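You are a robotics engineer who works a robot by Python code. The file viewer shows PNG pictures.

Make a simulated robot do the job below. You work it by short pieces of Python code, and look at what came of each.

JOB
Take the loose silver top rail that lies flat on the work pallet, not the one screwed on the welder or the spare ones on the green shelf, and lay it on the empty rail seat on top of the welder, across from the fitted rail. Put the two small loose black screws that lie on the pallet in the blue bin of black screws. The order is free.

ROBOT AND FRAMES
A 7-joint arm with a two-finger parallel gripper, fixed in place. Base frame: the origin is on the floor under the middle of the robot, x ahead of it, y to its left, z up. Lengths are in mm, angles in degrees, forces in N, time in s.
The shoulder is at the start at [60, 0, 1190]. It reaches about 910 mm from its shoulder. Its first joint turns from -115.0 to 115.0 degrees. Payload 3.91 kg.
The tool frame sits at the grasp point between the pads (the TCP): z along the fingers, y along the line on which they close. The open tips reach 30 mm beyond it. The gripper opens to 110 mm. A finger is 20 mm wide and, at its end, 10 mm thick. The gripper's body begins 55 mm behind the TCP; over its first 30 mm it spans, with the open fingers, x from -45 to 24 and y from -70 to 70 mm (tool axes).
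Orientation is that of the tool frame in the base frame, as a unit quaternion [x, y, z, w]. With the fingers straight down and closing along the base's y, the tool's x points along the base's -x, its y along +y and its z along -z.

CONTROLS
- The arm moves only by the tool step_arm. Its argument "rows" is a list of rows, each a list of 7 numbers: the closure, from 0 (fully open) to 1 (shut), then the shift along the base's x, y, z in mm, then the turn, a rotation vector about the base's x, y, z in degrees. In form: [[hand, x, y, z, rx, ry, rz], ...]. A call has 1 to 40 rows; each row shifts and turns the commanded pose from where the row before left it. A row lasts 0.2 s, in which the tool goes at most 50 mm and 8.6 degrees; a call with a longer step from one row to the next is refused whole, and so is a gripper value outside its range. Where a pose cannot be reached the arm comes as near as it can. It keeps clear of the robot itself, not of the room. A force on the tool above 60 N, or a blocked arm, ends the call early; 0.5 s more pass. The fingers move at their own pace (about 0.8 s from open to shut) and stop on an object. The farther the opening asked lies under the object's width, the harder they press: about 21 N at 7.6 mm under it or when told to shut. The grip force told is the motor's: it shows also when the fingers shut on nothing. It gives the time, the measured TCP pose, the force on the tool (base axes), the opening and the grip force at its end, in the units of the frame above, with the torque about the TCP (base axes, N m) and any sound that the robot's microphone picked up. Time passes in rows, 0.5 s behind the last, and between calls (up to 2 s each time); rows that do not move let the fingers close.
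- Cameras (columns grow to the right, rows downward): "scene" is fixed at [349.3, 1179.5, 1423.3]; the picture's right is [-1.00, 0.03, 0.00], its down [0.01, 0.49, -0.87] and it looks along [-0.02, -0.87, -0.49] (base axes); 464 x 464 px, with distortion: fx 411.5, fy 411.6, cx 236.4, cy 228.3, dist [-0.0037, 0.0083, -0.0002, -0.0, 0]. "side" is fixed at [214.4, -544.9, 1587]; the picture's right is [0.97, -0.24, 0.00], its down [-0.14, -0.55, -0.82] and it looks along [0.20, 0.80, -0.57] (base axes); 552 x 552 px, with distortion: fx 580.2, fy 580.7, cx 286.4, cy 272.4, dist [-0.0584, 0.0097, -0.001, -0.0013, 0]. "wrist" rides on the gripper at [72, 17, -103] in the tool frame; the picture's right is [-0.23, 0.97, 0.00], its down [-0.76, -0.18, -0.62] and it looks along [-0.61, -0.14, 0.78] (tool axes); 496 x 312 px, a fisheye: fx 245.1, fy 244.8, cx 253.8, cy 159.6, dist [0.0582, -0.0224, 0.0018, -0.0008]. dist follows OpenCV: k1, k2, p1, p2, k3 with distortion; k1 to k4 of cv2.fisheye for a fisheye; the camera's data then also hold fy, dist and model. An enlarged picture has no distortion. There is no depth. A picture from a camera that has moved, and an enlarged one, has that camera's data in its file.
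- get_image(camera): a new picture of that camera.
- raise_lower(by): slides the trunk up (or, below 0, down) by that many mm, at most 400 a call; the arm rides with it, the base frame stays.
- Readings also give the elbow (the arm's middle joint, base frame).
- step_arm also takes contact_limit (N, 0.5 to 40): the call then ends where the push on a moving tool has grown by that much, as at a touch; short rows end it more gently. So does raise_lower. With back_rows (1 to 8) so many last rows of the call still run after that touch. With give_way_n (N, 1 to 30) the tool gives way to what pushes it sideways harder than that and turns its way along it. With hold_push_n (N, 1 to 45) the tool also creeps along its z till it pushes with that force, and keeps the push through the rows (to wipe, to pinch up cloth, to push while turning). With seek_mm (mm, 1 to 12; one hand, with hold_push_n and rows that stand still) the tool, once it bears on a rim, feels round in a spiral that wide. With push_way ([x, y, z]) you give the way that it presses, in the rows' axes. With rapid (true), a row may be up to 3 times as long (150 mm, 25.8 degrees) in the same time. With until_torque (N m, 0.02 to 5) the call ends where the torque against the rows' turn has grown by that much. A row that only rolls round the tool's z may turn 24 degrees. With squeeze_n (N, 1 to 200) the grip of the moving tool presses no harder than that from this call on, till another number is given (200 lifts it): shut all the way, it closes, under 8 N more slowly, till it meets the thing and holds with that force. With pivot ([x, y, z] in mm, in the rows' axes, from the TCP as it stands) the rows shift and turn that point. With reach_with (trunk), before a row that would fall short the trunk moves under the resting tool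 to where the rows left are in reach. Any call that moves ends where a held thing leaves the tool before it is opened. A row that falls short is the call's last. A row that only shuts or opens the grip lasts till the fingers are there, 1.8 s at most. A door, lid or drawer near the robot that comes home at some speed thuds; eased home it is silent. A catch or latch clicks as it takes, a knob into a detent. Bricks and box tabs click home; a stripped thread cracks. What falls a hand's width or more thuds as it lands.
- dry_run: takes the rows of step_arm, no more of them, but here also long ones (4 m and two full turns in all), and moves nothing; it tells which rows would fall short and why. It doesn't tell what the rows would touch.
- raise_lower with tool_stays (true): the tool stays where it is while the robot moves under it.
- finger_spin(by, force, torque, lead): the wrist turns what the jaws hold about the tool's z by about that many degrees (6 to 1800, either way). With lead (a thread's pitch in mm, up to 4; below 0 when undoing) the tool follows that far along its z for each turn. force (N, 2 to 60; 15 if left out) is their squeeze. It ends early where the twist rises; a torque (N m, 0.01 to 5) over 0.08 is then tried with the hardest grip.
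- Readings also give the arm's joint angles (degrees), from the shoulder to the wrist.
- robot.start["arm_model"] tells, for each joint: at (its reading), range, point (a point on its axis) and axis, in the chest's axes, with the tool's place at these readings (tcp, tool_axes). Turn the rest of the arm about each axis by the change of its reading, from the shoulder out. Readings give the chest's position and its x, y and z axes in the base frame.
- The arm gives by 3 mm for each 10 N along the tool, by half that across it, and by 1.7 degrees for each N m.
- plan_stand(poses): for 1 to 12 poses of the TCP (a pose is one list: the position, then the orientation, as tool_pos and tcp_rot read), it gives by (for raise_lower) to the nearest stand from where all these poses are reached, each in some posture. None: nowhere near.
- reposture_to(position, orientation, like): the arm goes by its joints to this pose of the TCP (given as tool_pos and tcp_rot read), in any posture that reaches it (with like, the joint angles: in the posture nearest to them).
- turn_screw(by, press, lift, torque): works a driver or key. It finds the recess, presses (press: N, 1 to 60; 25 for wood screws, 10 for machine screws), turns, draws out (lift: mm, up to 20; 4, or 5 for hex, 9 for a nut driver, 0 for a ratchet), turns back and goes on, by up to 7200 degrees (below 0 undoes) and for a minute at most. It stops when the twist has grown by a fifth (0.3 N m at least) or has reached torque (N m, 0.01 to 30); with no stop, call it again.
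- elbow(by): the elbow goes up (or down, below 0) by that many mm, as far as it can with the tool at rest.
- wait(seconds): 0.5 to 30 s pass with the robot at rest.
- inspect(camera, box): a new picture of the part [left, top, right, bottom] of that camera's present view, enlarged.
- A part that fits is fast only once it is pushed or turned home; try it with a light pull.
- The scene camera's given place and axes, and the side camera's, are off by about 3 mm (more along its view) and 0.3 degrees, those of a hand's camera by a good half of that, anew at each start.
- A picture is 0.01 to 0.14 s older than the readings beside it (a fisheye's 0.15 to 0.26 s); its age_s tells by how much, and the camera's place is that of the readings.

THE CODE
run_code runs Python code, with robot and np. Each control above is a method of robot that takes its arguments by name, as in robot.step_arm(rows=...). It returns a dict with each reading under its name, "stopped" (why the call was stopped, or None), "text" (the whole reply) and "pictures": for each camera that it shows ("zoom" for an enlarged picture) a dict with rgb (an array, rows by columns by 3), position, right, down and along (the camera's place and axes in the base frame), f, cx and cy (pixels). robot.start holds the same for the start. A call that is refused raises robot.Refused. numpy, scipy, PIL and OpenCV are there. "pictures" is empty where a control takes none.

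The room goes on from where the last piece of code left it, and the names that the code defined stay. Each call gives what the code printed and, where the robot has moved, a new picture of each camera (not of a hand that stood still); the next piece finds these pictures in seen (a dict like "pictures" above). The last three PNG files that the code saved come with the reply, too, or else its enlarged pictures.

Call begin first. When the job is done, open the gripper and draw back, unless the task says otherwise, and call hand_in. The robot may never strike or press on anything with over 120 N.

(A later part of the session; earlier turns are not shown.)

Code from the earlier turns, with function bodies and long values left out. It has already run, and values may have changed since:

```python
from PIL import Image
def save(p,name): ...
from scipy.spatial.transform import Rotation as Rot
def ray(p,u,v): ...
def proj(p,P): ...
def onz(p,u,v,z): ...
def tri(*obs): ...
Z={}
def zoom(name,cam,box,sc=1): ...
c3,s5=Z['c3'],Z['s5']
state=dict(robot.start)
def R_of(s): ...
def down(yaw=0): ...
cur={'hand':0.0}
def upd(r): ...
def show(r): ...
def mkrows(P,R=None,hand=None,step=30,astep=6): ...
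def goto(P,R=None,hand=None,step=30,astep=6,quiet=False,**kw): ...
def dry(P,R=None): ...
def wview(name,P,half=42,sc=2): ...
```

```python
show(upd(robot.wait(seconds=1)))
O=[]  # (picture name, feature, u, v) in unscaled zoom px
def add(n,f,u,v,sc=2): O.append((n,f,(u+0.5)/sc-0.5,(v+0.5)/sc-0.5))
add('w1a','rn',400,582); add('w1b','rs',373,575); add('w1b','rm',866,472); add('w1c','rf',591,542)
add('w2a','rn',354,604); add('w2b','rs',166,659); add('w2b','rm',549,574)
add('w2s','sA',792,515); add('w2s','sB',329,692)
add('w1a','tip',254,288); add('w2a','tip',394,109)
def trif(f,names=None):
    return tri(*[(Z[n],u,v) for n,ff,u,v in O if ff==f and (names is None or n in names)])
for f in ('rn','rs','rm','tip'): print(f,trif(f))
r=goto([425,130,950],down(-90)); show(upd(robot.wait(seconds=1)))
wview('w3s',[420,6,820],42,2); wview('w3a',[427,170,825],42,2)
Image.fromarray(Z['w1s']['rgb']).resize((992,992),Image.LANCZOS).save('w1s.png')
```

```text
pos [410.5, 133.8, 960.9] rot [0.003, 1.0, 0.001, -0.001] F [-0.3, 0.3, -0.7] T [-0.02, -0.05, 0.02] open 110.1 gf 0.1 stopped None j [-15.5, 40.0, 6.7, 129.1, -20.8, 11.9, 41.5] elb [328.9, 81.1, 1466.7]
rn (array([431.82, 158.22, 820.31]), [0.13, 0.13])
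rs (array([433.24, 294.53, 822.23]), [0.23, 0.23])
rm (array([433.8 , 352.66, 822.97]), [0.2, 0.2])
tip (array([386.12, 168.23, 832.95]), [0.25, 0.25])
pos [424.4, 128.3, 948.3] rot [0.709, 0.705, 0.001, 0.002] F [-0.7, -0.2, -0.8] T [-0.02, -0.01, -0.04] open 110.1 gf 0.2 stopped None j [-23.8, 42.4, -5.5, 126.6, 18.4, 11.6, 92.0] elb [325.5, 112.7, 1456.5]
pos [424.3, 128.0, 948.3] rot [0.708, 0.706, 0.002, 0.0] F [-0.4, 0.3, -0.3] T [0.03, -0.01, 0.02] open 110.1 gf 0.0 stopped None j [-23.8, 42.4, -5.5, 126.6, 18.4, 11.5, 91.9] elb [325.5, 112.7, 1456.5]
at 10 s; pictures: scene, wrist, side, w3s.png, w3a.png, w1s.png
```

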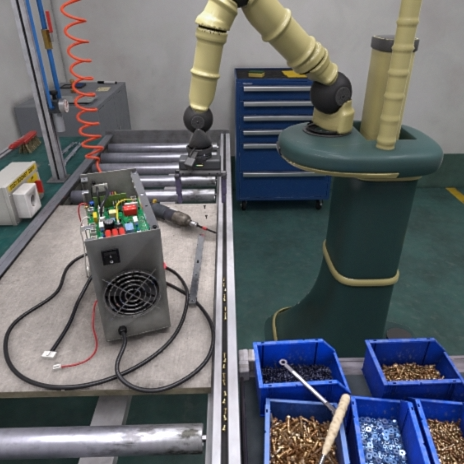

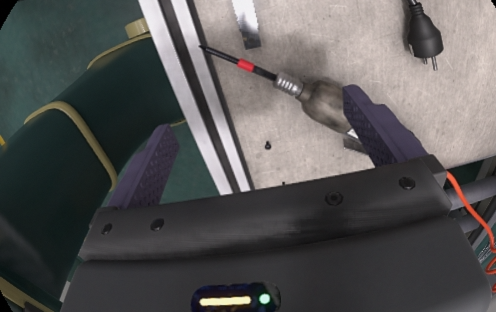

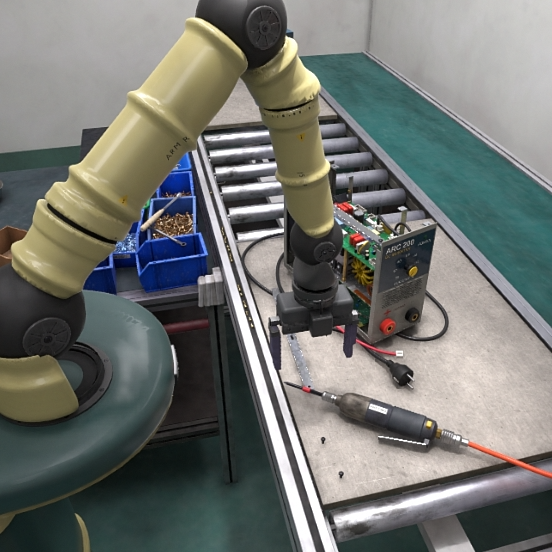

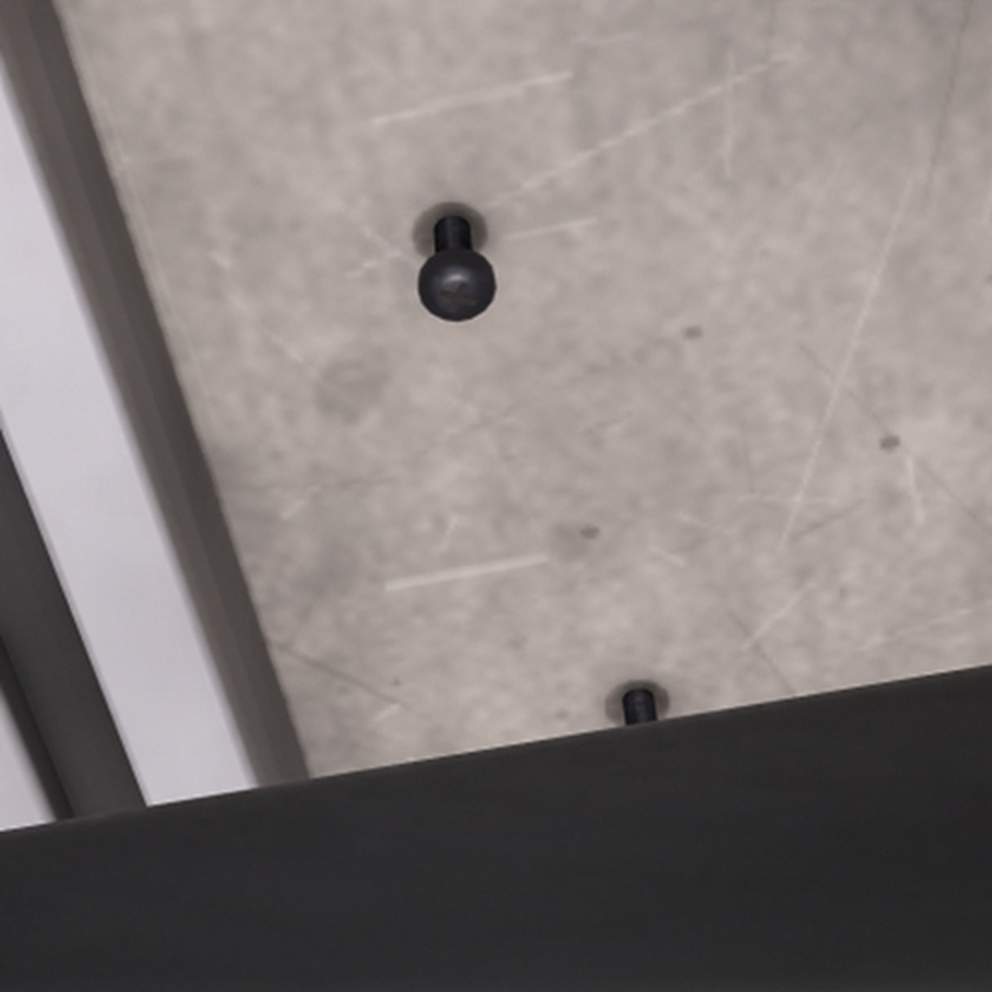

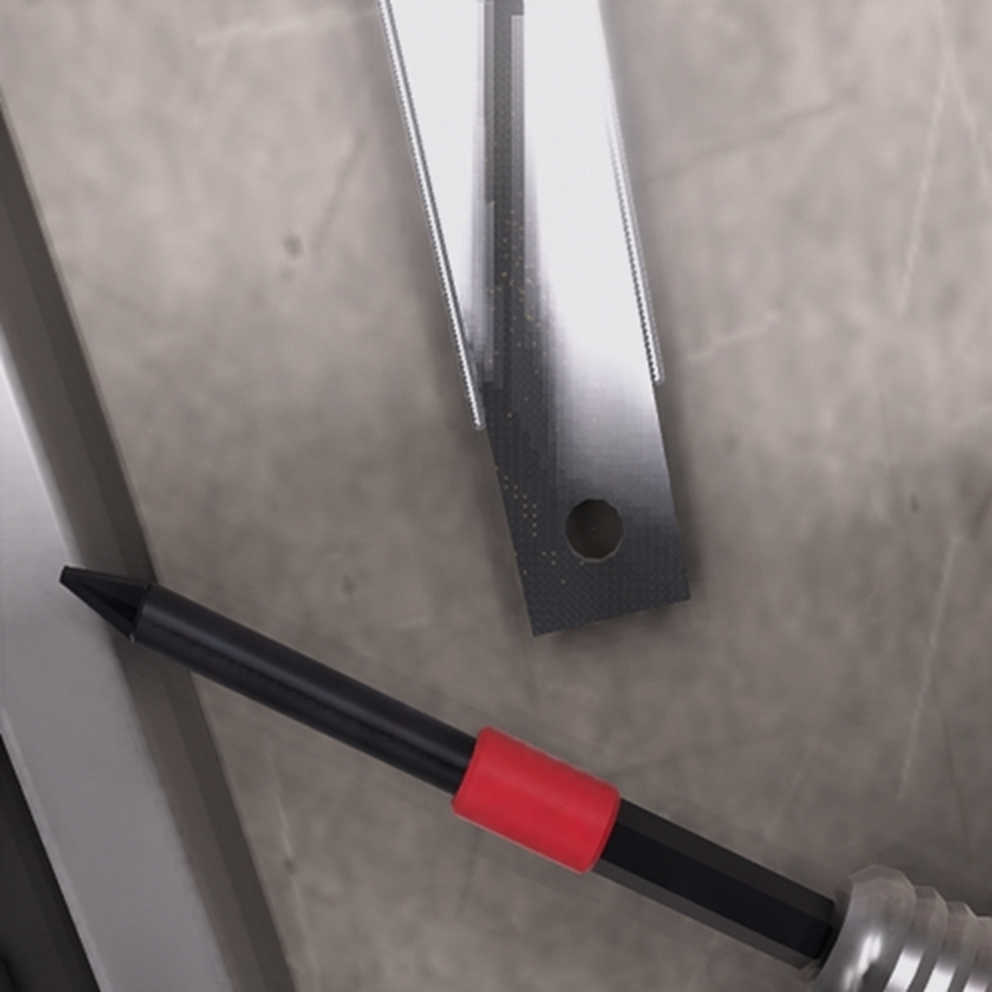

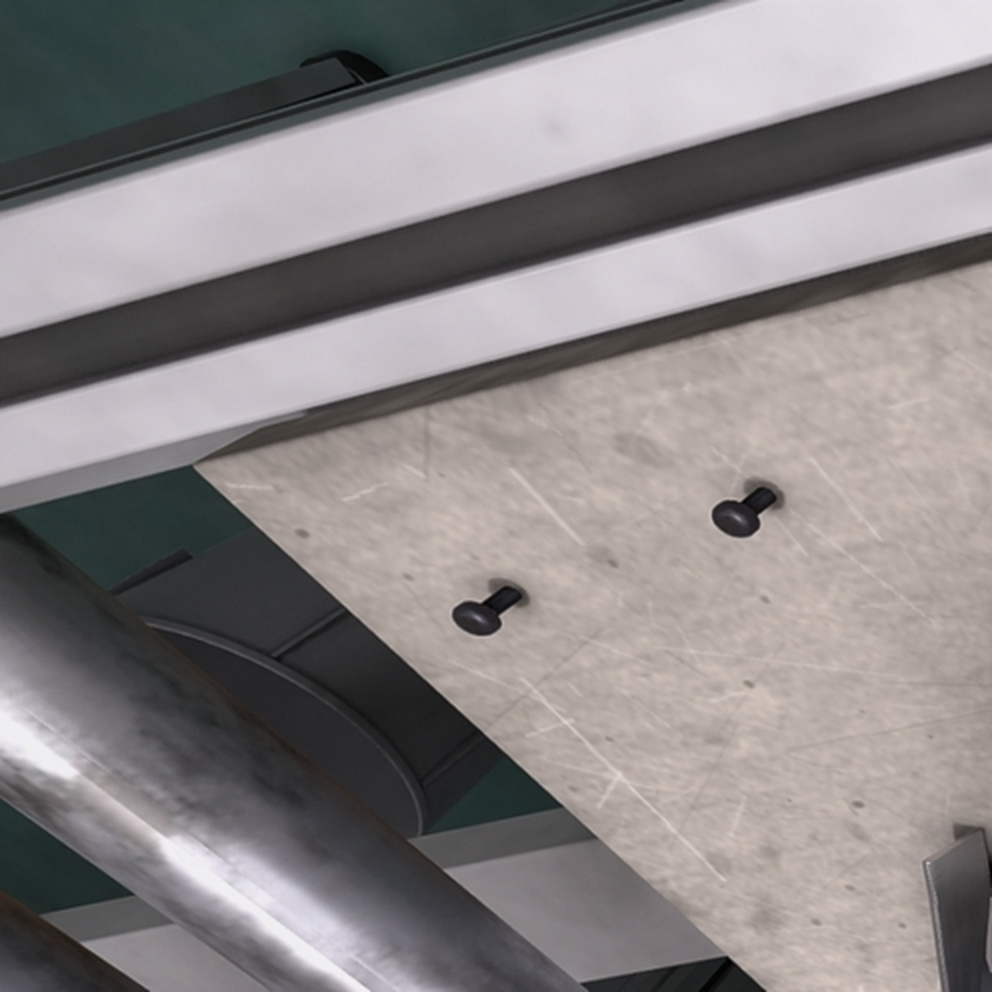

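```python
add('w3s','sA',457,284); add('w3a','rn',594,529); add('w3a','tip',63,574)
add('w1s','sA',736,517); add('w1s','sB',477,618)
add('w1a','rc1',328,544); add('w1a','rc2',379,637); add('w2a','rc1',266,541); add('w3a','rc1',533,635); add('w3a','rc2',690,599)
add('w1a','d1',524,377); add('w2a','d1',583,291); add('w3a','d1',292,245)
add('w1s','d2',612,563); add('w2s','d2',533,606); add('w3s','d2',590,532)
add('w1s','d3',764,599); add('w2s','d3',756,665); add('w3s','d3',693,331)
add('w1s','d4',749,684); add('w3s','d4',890,442)
goto([425,60,950],down(0))
r=goto([425,10,940],down(90)); show(upd(robot.wait(seconds=1)))
wview('w4s',[420,10,820],48,2); wview('w4a',[427,170,825],42,2)
```

```text
pos [427.3, 62.3, 950.6] rot [-0.001, 1.0, -0.001, 0.003] F [0.1, -0.6, -0.7] T [0.02, -0.02, -0.03] open 110.1 gf 0.0 stopped None j [-4.7, 41.3, 6.2, 129.7, -25.5, 9.8, 34.3] elb [344.9, 25.3, 1456.5]
pos [421.4, 9.4, 940.5] rot [0.708, -0.706, 0.0, 0.001] F [-0.3, -0.4, -0.5] T [0.0, 0.01, -0.04] open 110.1 gf 0.0 stopped None j [15.0, 44.6, 20.3, 131.1, -66.9, 15.4, -24.2] elb [354.3, -65.8, 1441.9]
pos [423.3, 8.6, 941.8] rot [0.707, -0.707, 0.002, 0.0] F [0.2, -1.2, -0.3] T [-0.01, 0.01, 0.0] open 110.1 gf 0.0 stopped None j [15.1, 44.5, 20.4, 131.1, -66.8, 15.5, -24.2] elb [350.9, -65.5, 1441.7]
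at 18 s; pictures: scene, wrist, side, w4s.png, w4a.png
```

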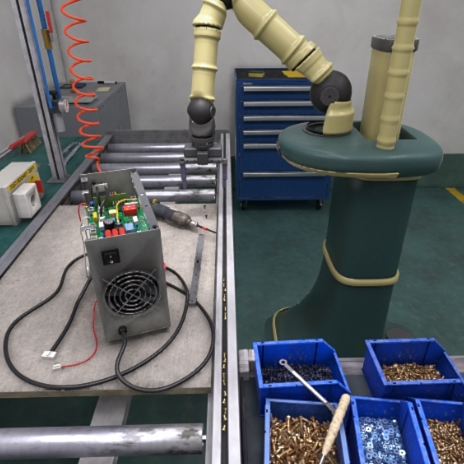

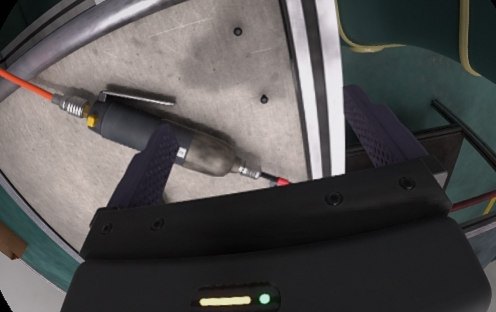

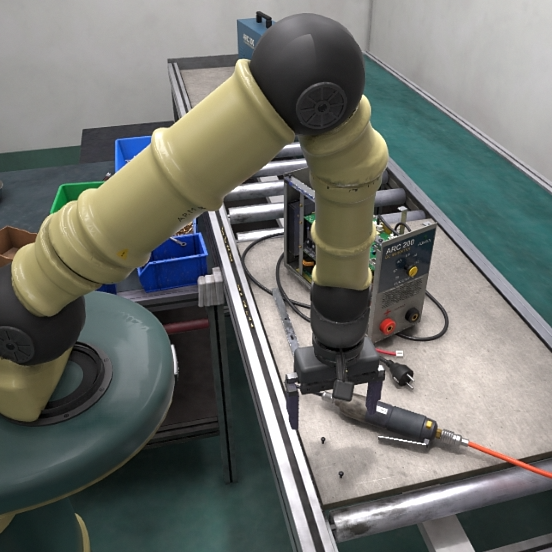

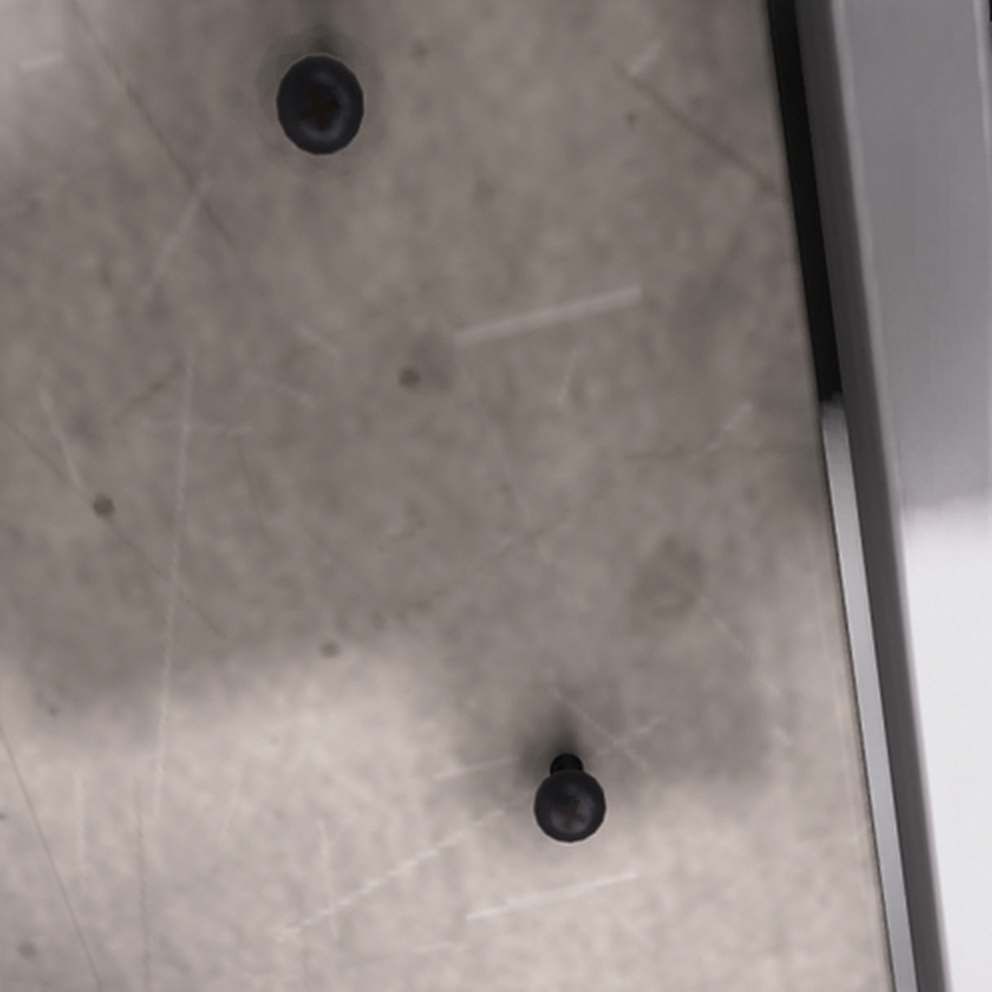

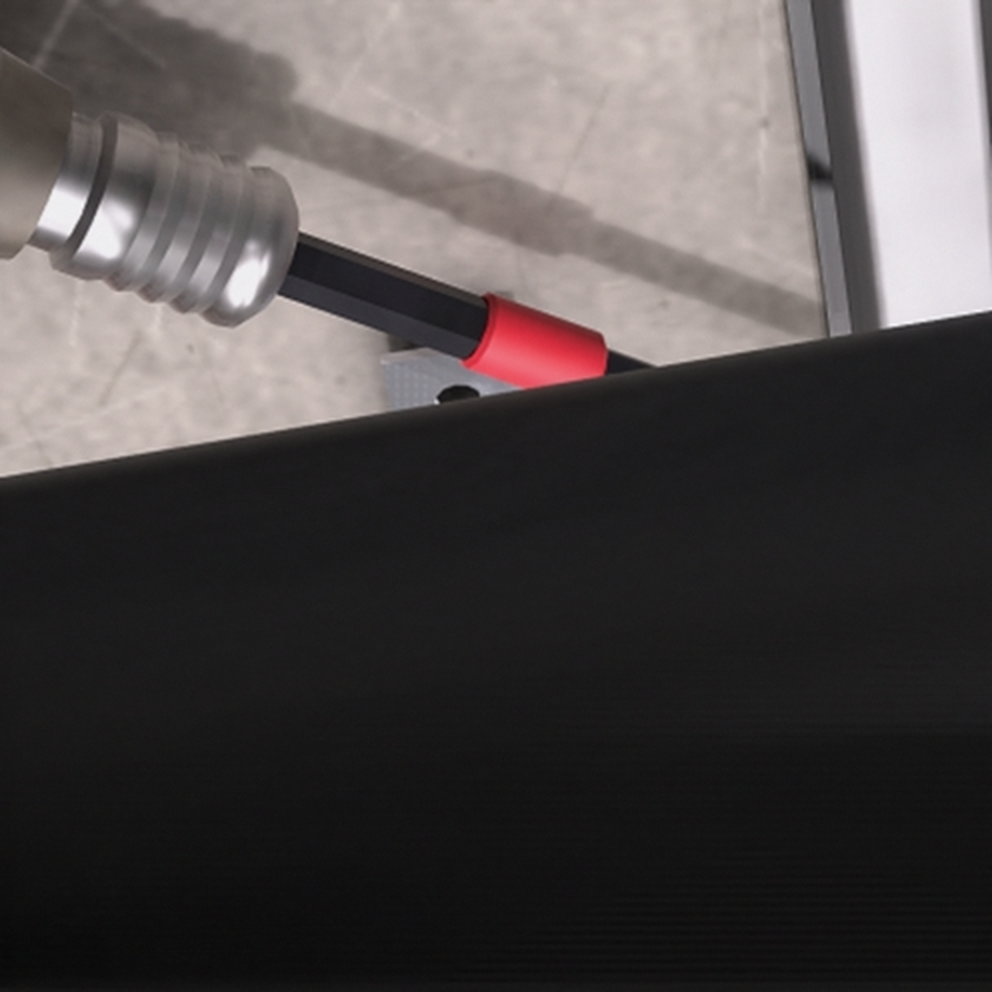

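```python
add('w4s','sB',320,104); add('w4s','sA',570,806); add('w4s','d2',409,377); add('w4s','d3',329,650); add('w4s','d4',103,506)
from scipy.optimize import least_squares
def camR(p):
    M=np.stack([p['right'],p['down'],p['along']],1); U,S,Vt=np.linalg.svd(M); return U@Vt
def corr(p,d):
    M=camR(p); q=dict(p); q['position']=np.array(p['position'])+M@d[:3]
    M2=M@Rot.from_rotvec(d[3:6],degrees=True).as_matrix()
    q['right'],q['down'],q['along']=M2.T; return q
def bundle(verbose=True):
    global DC,FP
    feats=sorted({f for n,f,u,v in O if sum(1 for o in O if o[1]==f)>=2})
    X0=np.array([trif(f)[0] for f in feats])
    poses=sorted({tuple(np.round(Z[n]['position'],0)) for n,_,_,_ in O})
    def res(x):
        d=x[:6]; X=x[6:6+3*len(feats)].reshape(-1,3); E=x[6+3*len(feats):].reshape(-1,6); out=[]
        for n,f,u,v in O:
            if f not in feats: continue
            e=E[poses.index(tuple(np.round(Z[n]['position'],0)))]
            o,dd=ray(corr(Z[n],d+e),u,v); w=X[feats.index(f)]-o
            out+=list((w-dd*(w@dd))/0.15)
        out+=list(d[:3]/2.0)+list(d[3:]/0.2)
        out+=list((E[:,:3]/0.2).ravel())+list((E[:,3:]/0.04).ravel())
        return np.array(out)
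    s=least_squares(res,np.r_[np.zeros(6),X0.ravel(),np.zeros(6*len(poses))])
    DC=s.x[:6]; FP=dict(zip(feats,s.x[6:6+3*len(feats)].reshape(-1,3)))
    cov=np.linalg.inv(s.jac.T@s.jac); sd=np.sqrt(np.diag(cov))
    print('DC',DC,'sd',sd[:6],'cost',s.cost,'n',len(s.fun))
    if verbose:
        for i,f in enumerate(feats): print(f,FP[f],'sd',sd[6+3*i:9+3*i],'raw',trif(f))
bundle()
```

```text
DC [-0.45 -0.48 -0.25 -0.11 -0.28  0.19] sd [0.42 1.32 1.61 0.14 0.09 0.08] cost 16.95306218646086 n 138
d1 [409.26 184.18 813.85] sd [0.25 0.24 2.07] raw (array([410.31, 184.72, 811.79]), [0.67, 0.34, 0.75])
d2 [426.7   -6.59 813.9 ] sd [0.26 0.29 2.13] raw (array([427.84,  -5.9 , 813.08]), [1.65, 0.64, 1.27, 2.47])
d3 [441.97  18.24 813.91] sd [0.24 0.26 2.13] raw (array([442.98,  19.09, 813.13]), [1.47, 0.67, 1.27, 2.35])
d4 [460.63  -1.73 813.82] sd [0.27 0.29 2.14] raw (array([461.72,  -0.69, 812.69]), [1.48, 1.52, 2.2])
rc1 [422.49 150.09 822.07] sd [0.21 0.23 2.08] raw (array([423.86, 150.43, 819.96]), [0.82, 0.49, 1.01])
rc2 [437.58 149.6  822.2 ] sd [0.23 0.28 2.11] raw (array([439.26, 149.53, 819.29]), [0.8, 0.8])
rm [433.64 350.67 824.04] sd [0.56 0.44 2.13] raw (array([433.8 , 352.66, 822.97]), [0.2, 0.2])
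rn [430.22 157.44 822.74] sd [0.22 0.23 2.08] raw (array([431.61, 157.87, 820.63]), [0.53, 0.33, 0.81])
rs [432.66 292.74 823.64] sd [0.45 0.33 2.09] raw (array([433.24, 294.53, 822.23]), [0.23, 0.23])
sA [419.93  37.38 823.58] sd [0.21 0.24 2.1 ] raw (array([420.79,  38.11, 822.95]), [0.6, 1.48, 1.64, 2.48])
sB [427.86 -33.09 823.68] sd [0.3  0.33 2.14] raw (array([428.83, -32.16, 822.62]), [1.12, 1.78, 2.21])
tip [384.92 167.53 835.18] sd [0.23 0.23 2.05] raw (array([385.9 , 167.8 , 833.39]), [0.73, 0.41, 1.01])
at 18 s; pictures: none, as the robot has not moved
```

```python
def settle(t=1.5):
    r=upd(robot.wait(seconds=t)); show(r); return r
goto([425,40,1160],down(45))
goto([590,290,1150],down(18)); settle()
wview('w5f',[682,282,1052],42,2); wview('w5m',[650,380,1052],50,2); wview('w5b',[600,530,1052],42,2)
```

```text
pos [423.8, 41.9, 1159.7] rot [-0.382, 0.924, 0.002, -0.001] F [0.0, 0.2, -0.3] T [-0.04, 0.0, 0.02] open 110.1 gf 0.1 stopped None j [32.6, 17.0, 46.3, 123.1, -16.7, 46.2, -20.9] elb [191.1, -49.7, 1551.3]
pos [591.1, 289.8, 1148.3] rot [-0.157, 0.988, -0.002, 0.001] F [0.8, -0.4, -0.9] T [0.0, 0.0, -0.01] open 110.1 gf 0.0 stopped None j [-12.5, 48.8, 33.3, 66.8, -26.0, 71.4, 26.6] elb [362.6, 87.2, 1422.5]
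pos [590.9, 290.0, 1148.3] rot [-0.158, 0.987, -0.001, 0.0] F [0.9, 0.0, 1.0] T [-0.01, 0.0, 0.0] open 110.1 gf 0.1 stopped None j [-12.4, 48.8, 33.3, 67.0, -26.0, 71.3, 26.5] elb [363.4, 89.5, 1422.2]
at 25 s; pictures: scene, wrist, side, w5f.png, w5m.png, w5b.png
```

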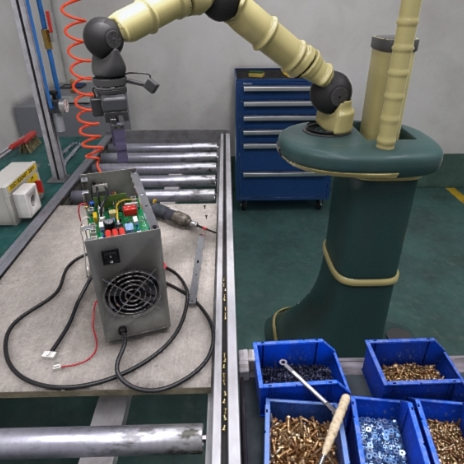

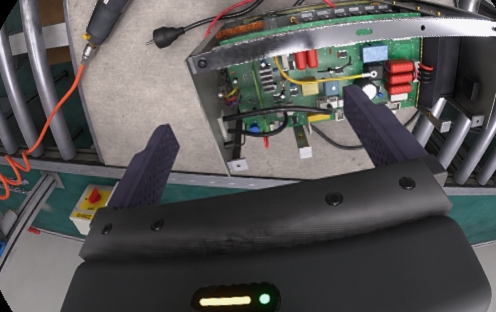

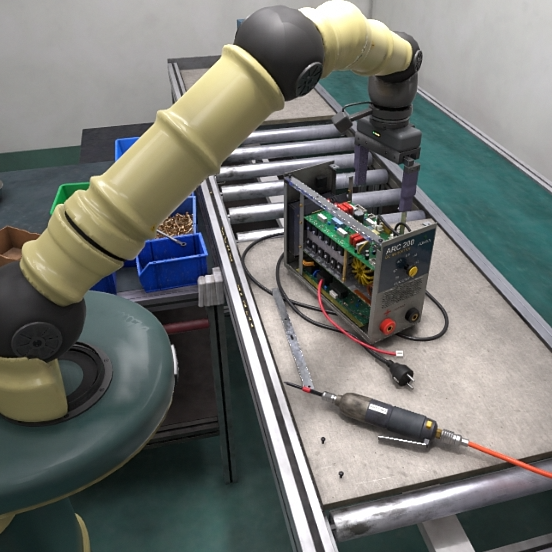

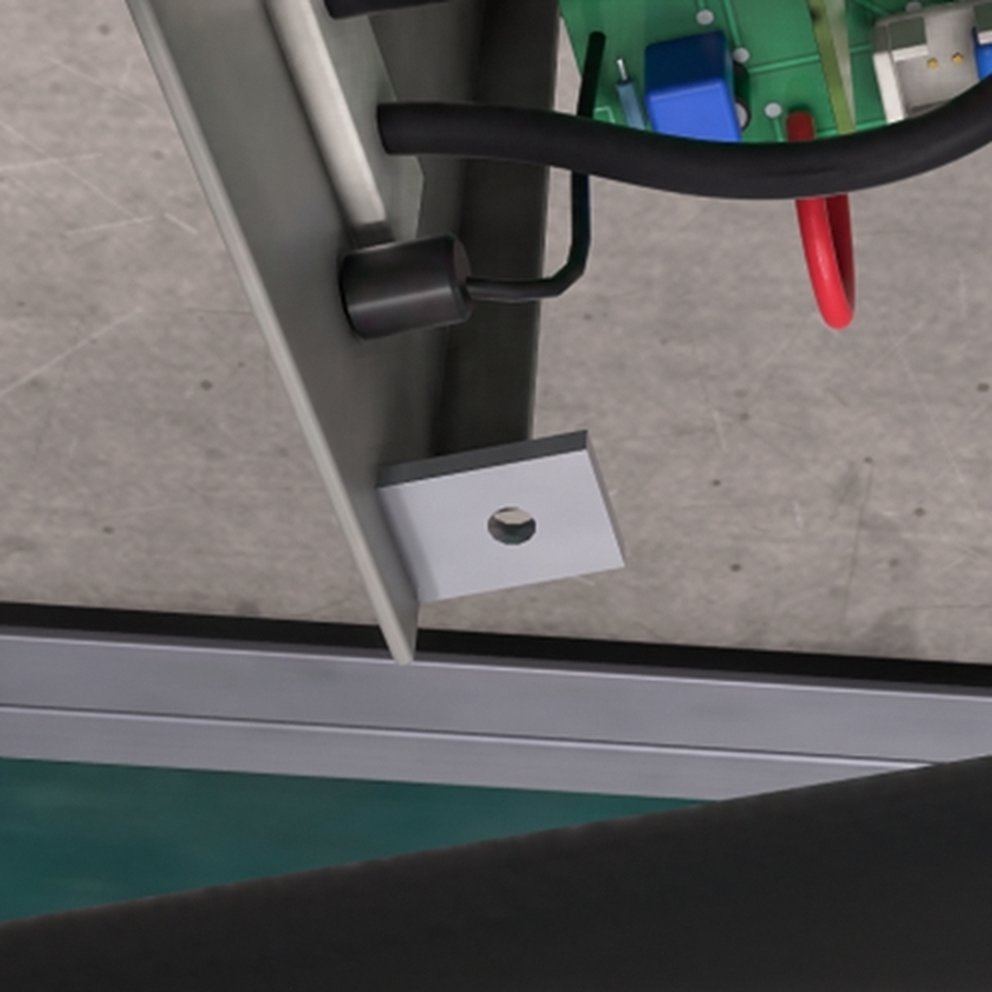

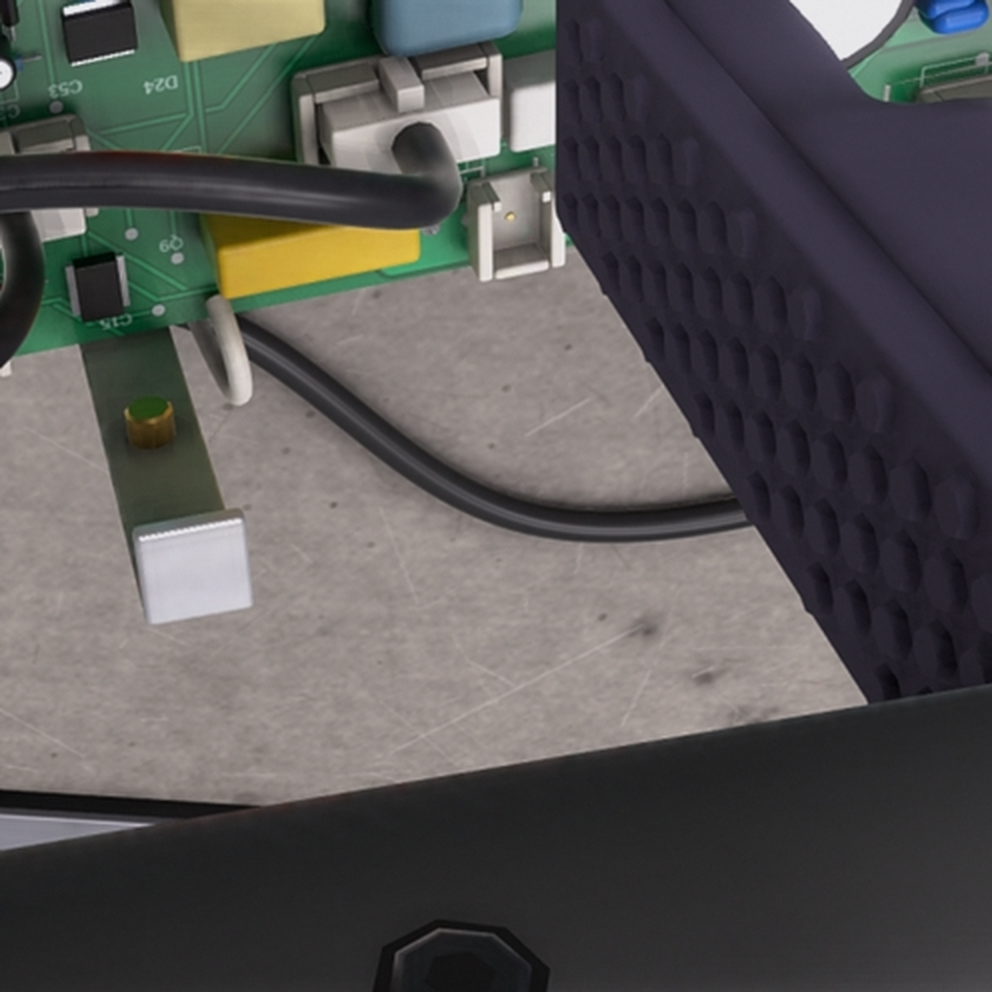

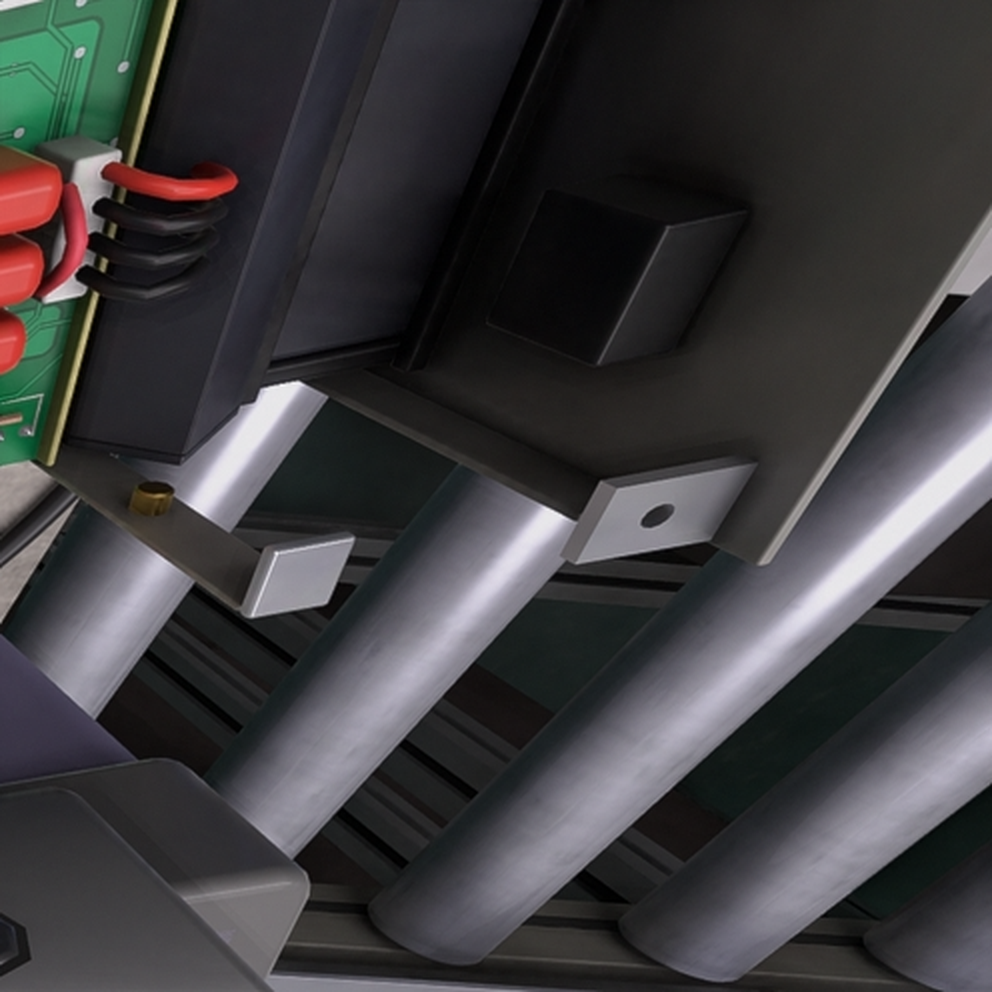

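```python
add('w5f','hf',512,526); add('w5b','hb',658,516)
add('w5f','tf1',378,488); add('w5f','tf2',587,449); add('w5f','tf3',625,567); add('w5f','tf4',420,602); add('w5f','pf',403,661)
add('w5b','tb1',617,489); add('w5b','tb2',757,462); add('w5b','tb3',712,541); add('w5b','tb4',579,564); add('w5b','pb',763,564)
add('w5m','m1',194,571); add('w5b','m2',302,578)
wview('w5r',[574,248,1058],42,2); wview('w5q',[484,528,1060],42,2)
goto([545,450,1150],down(18)); settle()
wview('w6f',[675,305,1052],42,2); wview('w6b',[600,540,1052],42,2)
Image.fromarray(Z['w5r']['rgb']).resize((992,992),Image.LANCZOS).save('w5r.png')
```

```text
pos [543.8, 451.2, 1150.7] rot [-0.158, 0.987, -0.002, 0.001] F [-0.9, -0.1, 0.8] T [0.0, -0.03, -0.01] open 110.1 gf 0.1 stopped None j [-33.8, 59.8, 30.1, 41.0, -26.0, 83.8, 35.0] elb [339.7, 215.5, 1359.9]
pos [544.6, 451.4, 1150.6] rot [-0.157, 0.988, -0.002, 0.001] F [-0.6, 0.2, 0.1] T [0.0, -0.01, -0.01] open 110.1 gf 0.0 stopped None j [-33.8, 59.8, 30.1, 41.0, -26.0, 83.7, 34.9] elb [340.4, 209.5, 1356.4]
at 28 s; pictures: scene, wrist, side, w6f.png, w6b.png, w5r.png
```

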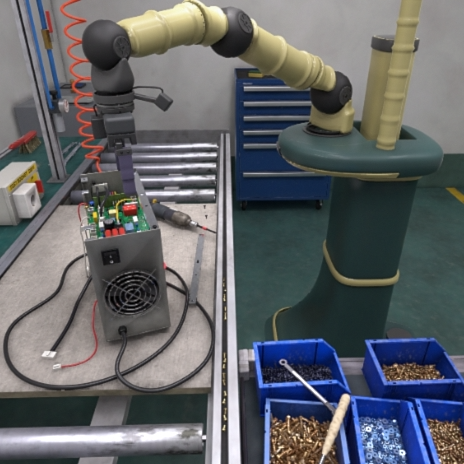

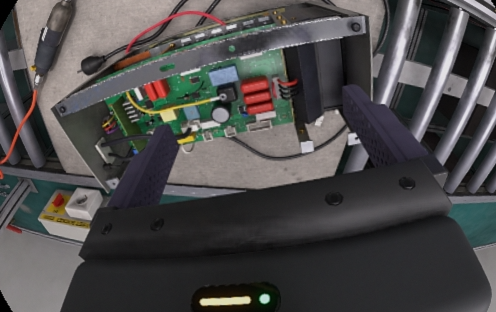

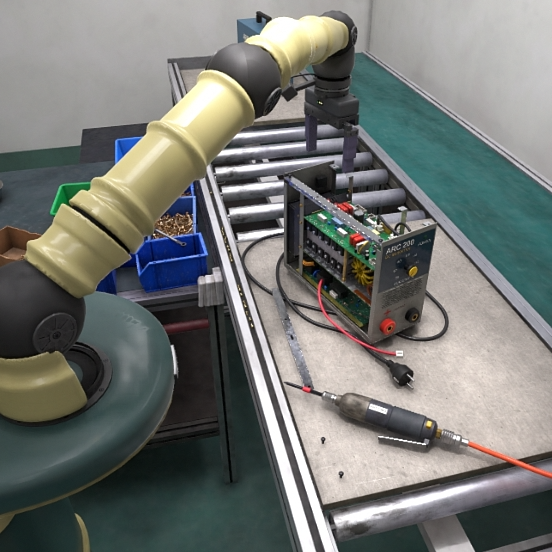

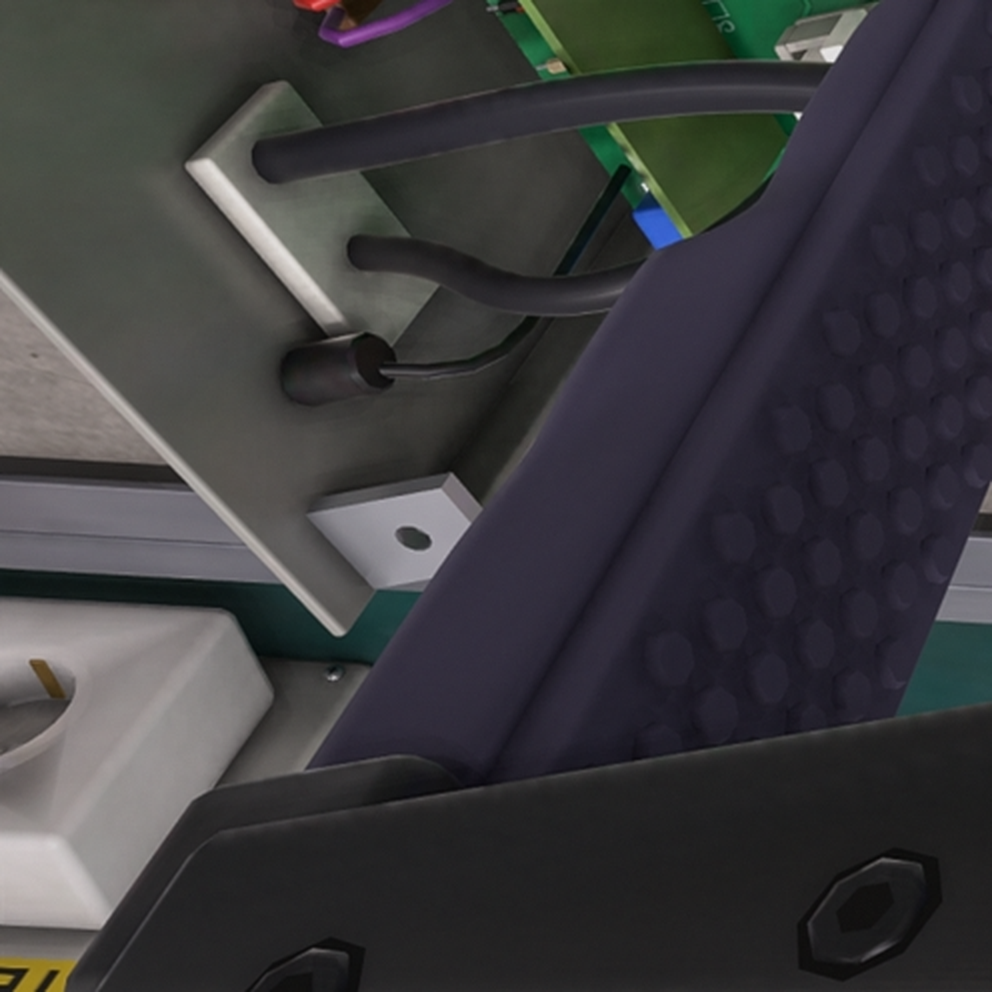

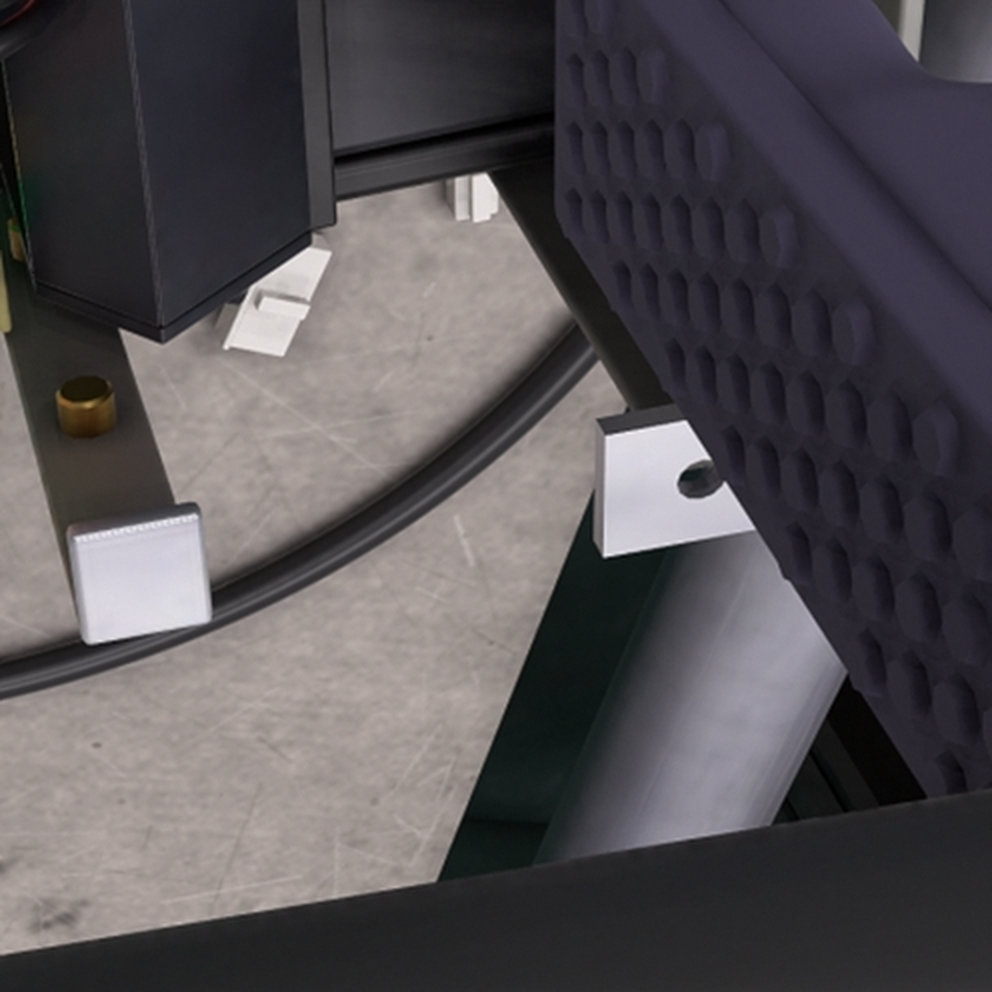

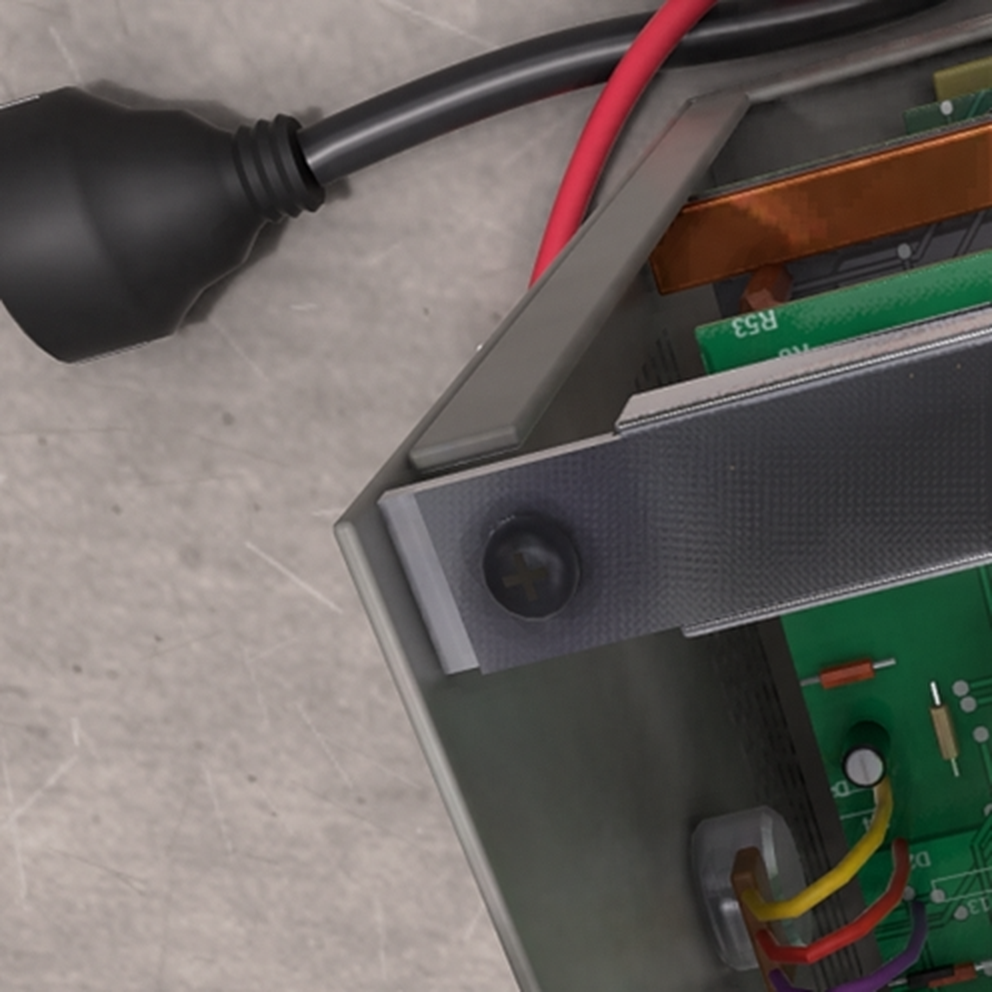

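```python
add('w6f','hf',413,538); add('w6f','tf1',308,514); add('w6f','tf2',443,488); add('w6f','tf4',376,589); add('w6f','pf',340,634)
add('w6b','hb',699,479); add('w6b','tb1',606,435); add('w6b','tb4',605,558); add('w6b','m2',143,581)
bundle()
def tilt(yaw,pitch=0,roll=0):
    # pitch about tool y (closing axis), roll about tool x
    return down(yaw)*Rot.from_euler('y',pitch,degrees=True)*Rot.from_euler('x',roll,degrees=True)
for yaw in (108,-72):
    for pt in (-25,25):
        R=tilt(yaw,pt); print(yaw,pt,'z axis',R.apply([0,0,1]),'x',R.apply([1,0,0]))
dry([590,400,1150],tilt(70,0))
```

```text
DC [-0.45 -0.36 -0.18 -0.09 -0.3   0.27] sd [0.42 1.32 1.61 0.14 0.09 0.07] cost 21.208855904859245 n 204
d1 [409.36 184.21 813.88] sd [0.25 0.24 2.07] raw (array([410.31, 184.72, 811.79]), [0.67, 0.34, 0.75])
d2 [426.57  -6.54 813.85] sd [0.25 0.29 2.13] raw (array([427.84,  -5.9 , 813.08]), [1.65, 0.64, 1.27, 2.47])
d3 [441.86  18.26 813.87] sd [0.23 0.26 2.13] raw (array([442.98,  19.09, 813.13]), [1.47, 0.67, 1.27, 2.35])
d4 [460.5   -1.72 813.78] sd [0.26 0.29 2.14] raw (array([461.72,  -0.69, 812.69]), [1.48, 1.52, 2.2])
hb [ 592.39  557.92 1054.45] sd [0.66 0.69 2.15] raw (array([ 590.71,  558.75, 1055.28]), [0.5, 0.5])
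hf [ 684.5   281.2  1052.94] sd [0.73 0.36 2.21] raw (array([ 685.61,  283.14, 1052.13]), [0.78, 0.78])
m2 [ 608.89  508.92 1053.4 ] sd [0.61 0.49 2.12] raw (array([ 607.62,  510.19, 1053.94]), [0.67, 0.67])
pf [ 695.72  271.93 1060.18] sd [0.79 0.39 2.22] raw (array([ 697.05,  273.88, 1059.26]), [0.82, 0.82])
rc1 [422.54 150.11 822.09] sd [0.21 0.23 2.08] raw (array([423.86, 150.43, 819.96]), [0.82, 0.49, 1.01])
rc2 [437.63 149.6  822.22] sd [0.22 0.28 2.11] raw (array([439.26, 149.53, 819.29]), [0.8, 0.8])
rm [433.92 350.65 824.2 ] sd [0.54 0.44 2.13] raw (array([433.8 , 352.66, 822.97]), [0.2, 0.2])
rn [430.28 157.45 822.77] sd [0.22 0.23 2.08] raw (array([431.61, 157.87, 820.63]), [0.53, 0.33, 0.81])
rs [432.87 292.73 823.75] sd [0.44 0.33 2.09] raw (array([433.24, 294.53, 822.23]), [0.23, 0.23])
sA [419.85  37.44 823.56] sd [0.21 0.24 2.1 ] raw (array([420.79,  38.11, 822.95]), [0.6, 1.48, 1.64, 2.48])
sB [427.7  -33.03 823.61] sd [0.29 0.33 2.14] raw (array([428.83, -32.16, 822.62]), [1.12, 1.78, 2.21])
tb1 [ 588.65  547.88 1053.98] sd [0.64 0.65 2.15] raw (array([ 587.06,  548.75, 1054.77]), [0.52, 0.52])
tb4 [ 601.77  552.04 1054.62] sd [0.67 0.66 2.15] raw (array([ 600.12,  552.99, 1055.39]), [0.56, 0.56])
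tf1 [ 681.32  268.73 1052.65] sd [0.75 0.39 2.22] raw (array([ 682.54,  270.61, 1051.82]), [0.87, 0.87])
tf2 [ 675.18  287.6  1052.55] sd [0.69 0.35 2.19] raw (array([ 676.17,  289.51, 1051.82]), [0.85, 0.85])
tf4 [ 695.14  272.91 1052.51] sd [0.78 0.38 2.23] raw (array([ 696.41,  274.87, 1051.62]), [0.86, 0.86])
tip [385.   167.59 835.2 ] sd [0.23 0.23 2.05] raw (array([385.9 , 167.8 , 833.39]), [0.73, 0.41, 1.01])
108 -25 z axis [-0.13  0.4  -0.91] x [ 0.28 -0.86 -0.42]
108 25 z axis [ 0.13 -0.4  -0.91] x [ 0.28 -0.86  0.42]
-72 -25 z axis [ 0.13 -0.4  -0.91] x [-0.28  0.86 -0.42]
-72 25 z axis [-0.13  0.4  -0.91] x [-0.28  0.86  0.42]
every row is in reach
at 28 s; pictures: scene, wrist, side
```

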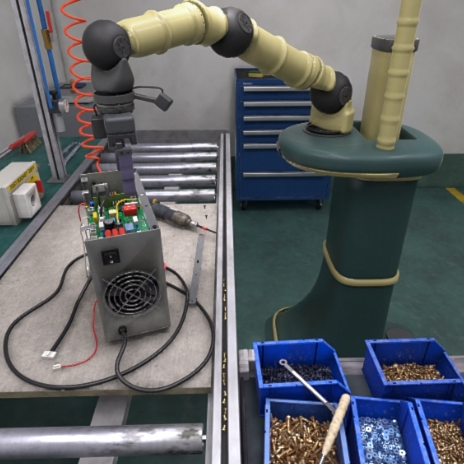

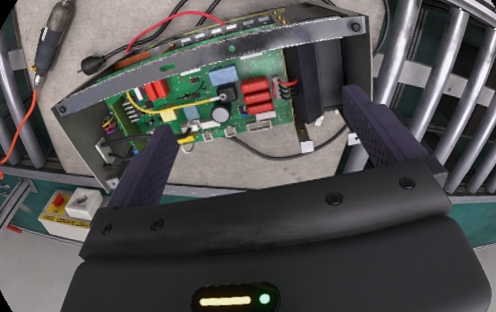

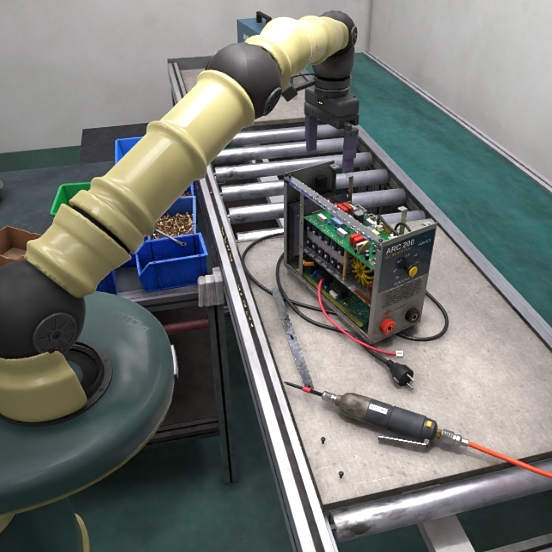

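```python
show(upd(robot.raise_lower(by=85)))
goto([600,400,1170],down(60))
goto([610,400,1140],tilt(108,-10)); settle()
wview('w7b',[600,535,1052],42,2)
goto([650,230,1140],tilt(108,-5)); settle()
wview('w7f',[680,290,1052],42,2); wview('w7m',[650,365,1045],42,2)
```

```text
pos [543.1, 451.2, 1234.8] rot [-0.158, 0.987, -0.002, 0.001] F [0.7, 0.1, -0.1] T [-0.02, -0.01, 0.01] open 110.1 gf 0.0 stopped None j [-33.4, 59.8, 31.6, 41.0, -27.2, 84.1, 35.4] elb [343.1, 209.6, 1441.5]
pos [604.3, 397.3, 1172.6] rot [-0.497, 0.868, 0.003, -0.002] F [-0.5, -0.7, -1.0] T [-0.03, 0.01, 0.04] open 110.1 gf 0.0 stopped None j [-25.0, 65.8, 36.4, 41.8, -33.0, 79.5, -11.0] elb [379.7, 172.3, 1400.9]
pos [604.5, 401.8, 1138.2] rot [0.807, -0.584, -0.071, -0.056] F [0.2, -0.3, -0.1] T [-0.01, 0.03, 0.04] open 110.1 gf 0.1 stopped None j [-17.7, 68.6, 47.1, 49.0, -35.8, 70.1, -58.3] elb [407.4, 140.3, 1389.9]
pos [604.1, 401.8, 1137.8] rot [0.807, -0.584, -0.071, -0.056] F [0.1, -0.1, 0.2] T [0.02, -0.05, -0.01] open 110.1 gf 0.1 stopped None j [-17.7, 68.6, 47.0, 49.1, -35.8, 70.0, -58.3] elb [407.4, 140.3, 1389.9]
pos [654.2, 231.2, 1143.4] rot [0.809, -0.587, -0.037, -0.023] F [0.0, -1.7, -0.1] T [-0.01, 0.0, -0.02] open 110.1 gf 0.1 stopped None j [0.2, 63.8, 47.6, 61.8, -39.5, 69.3, -66.5] elb [422.9, 27.3, 1423.0]
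pos [651.1, 232.9, 1142.3] rot [0.809, -0.587, -0.036, -0.023] F [0.2, -0.3, 0.3] T [0.0, 0.0, 0.01] open 110.1 gf 0.1 stopped None j [0.1, 63.7, 47.5, 62.0, -39.5, 69.3, -66.3] elb [418.2, 27.2, 1426.2]
at 39 s; pictures: scene, wrist, side, w7b.png, w7f.png, w7m.png
```

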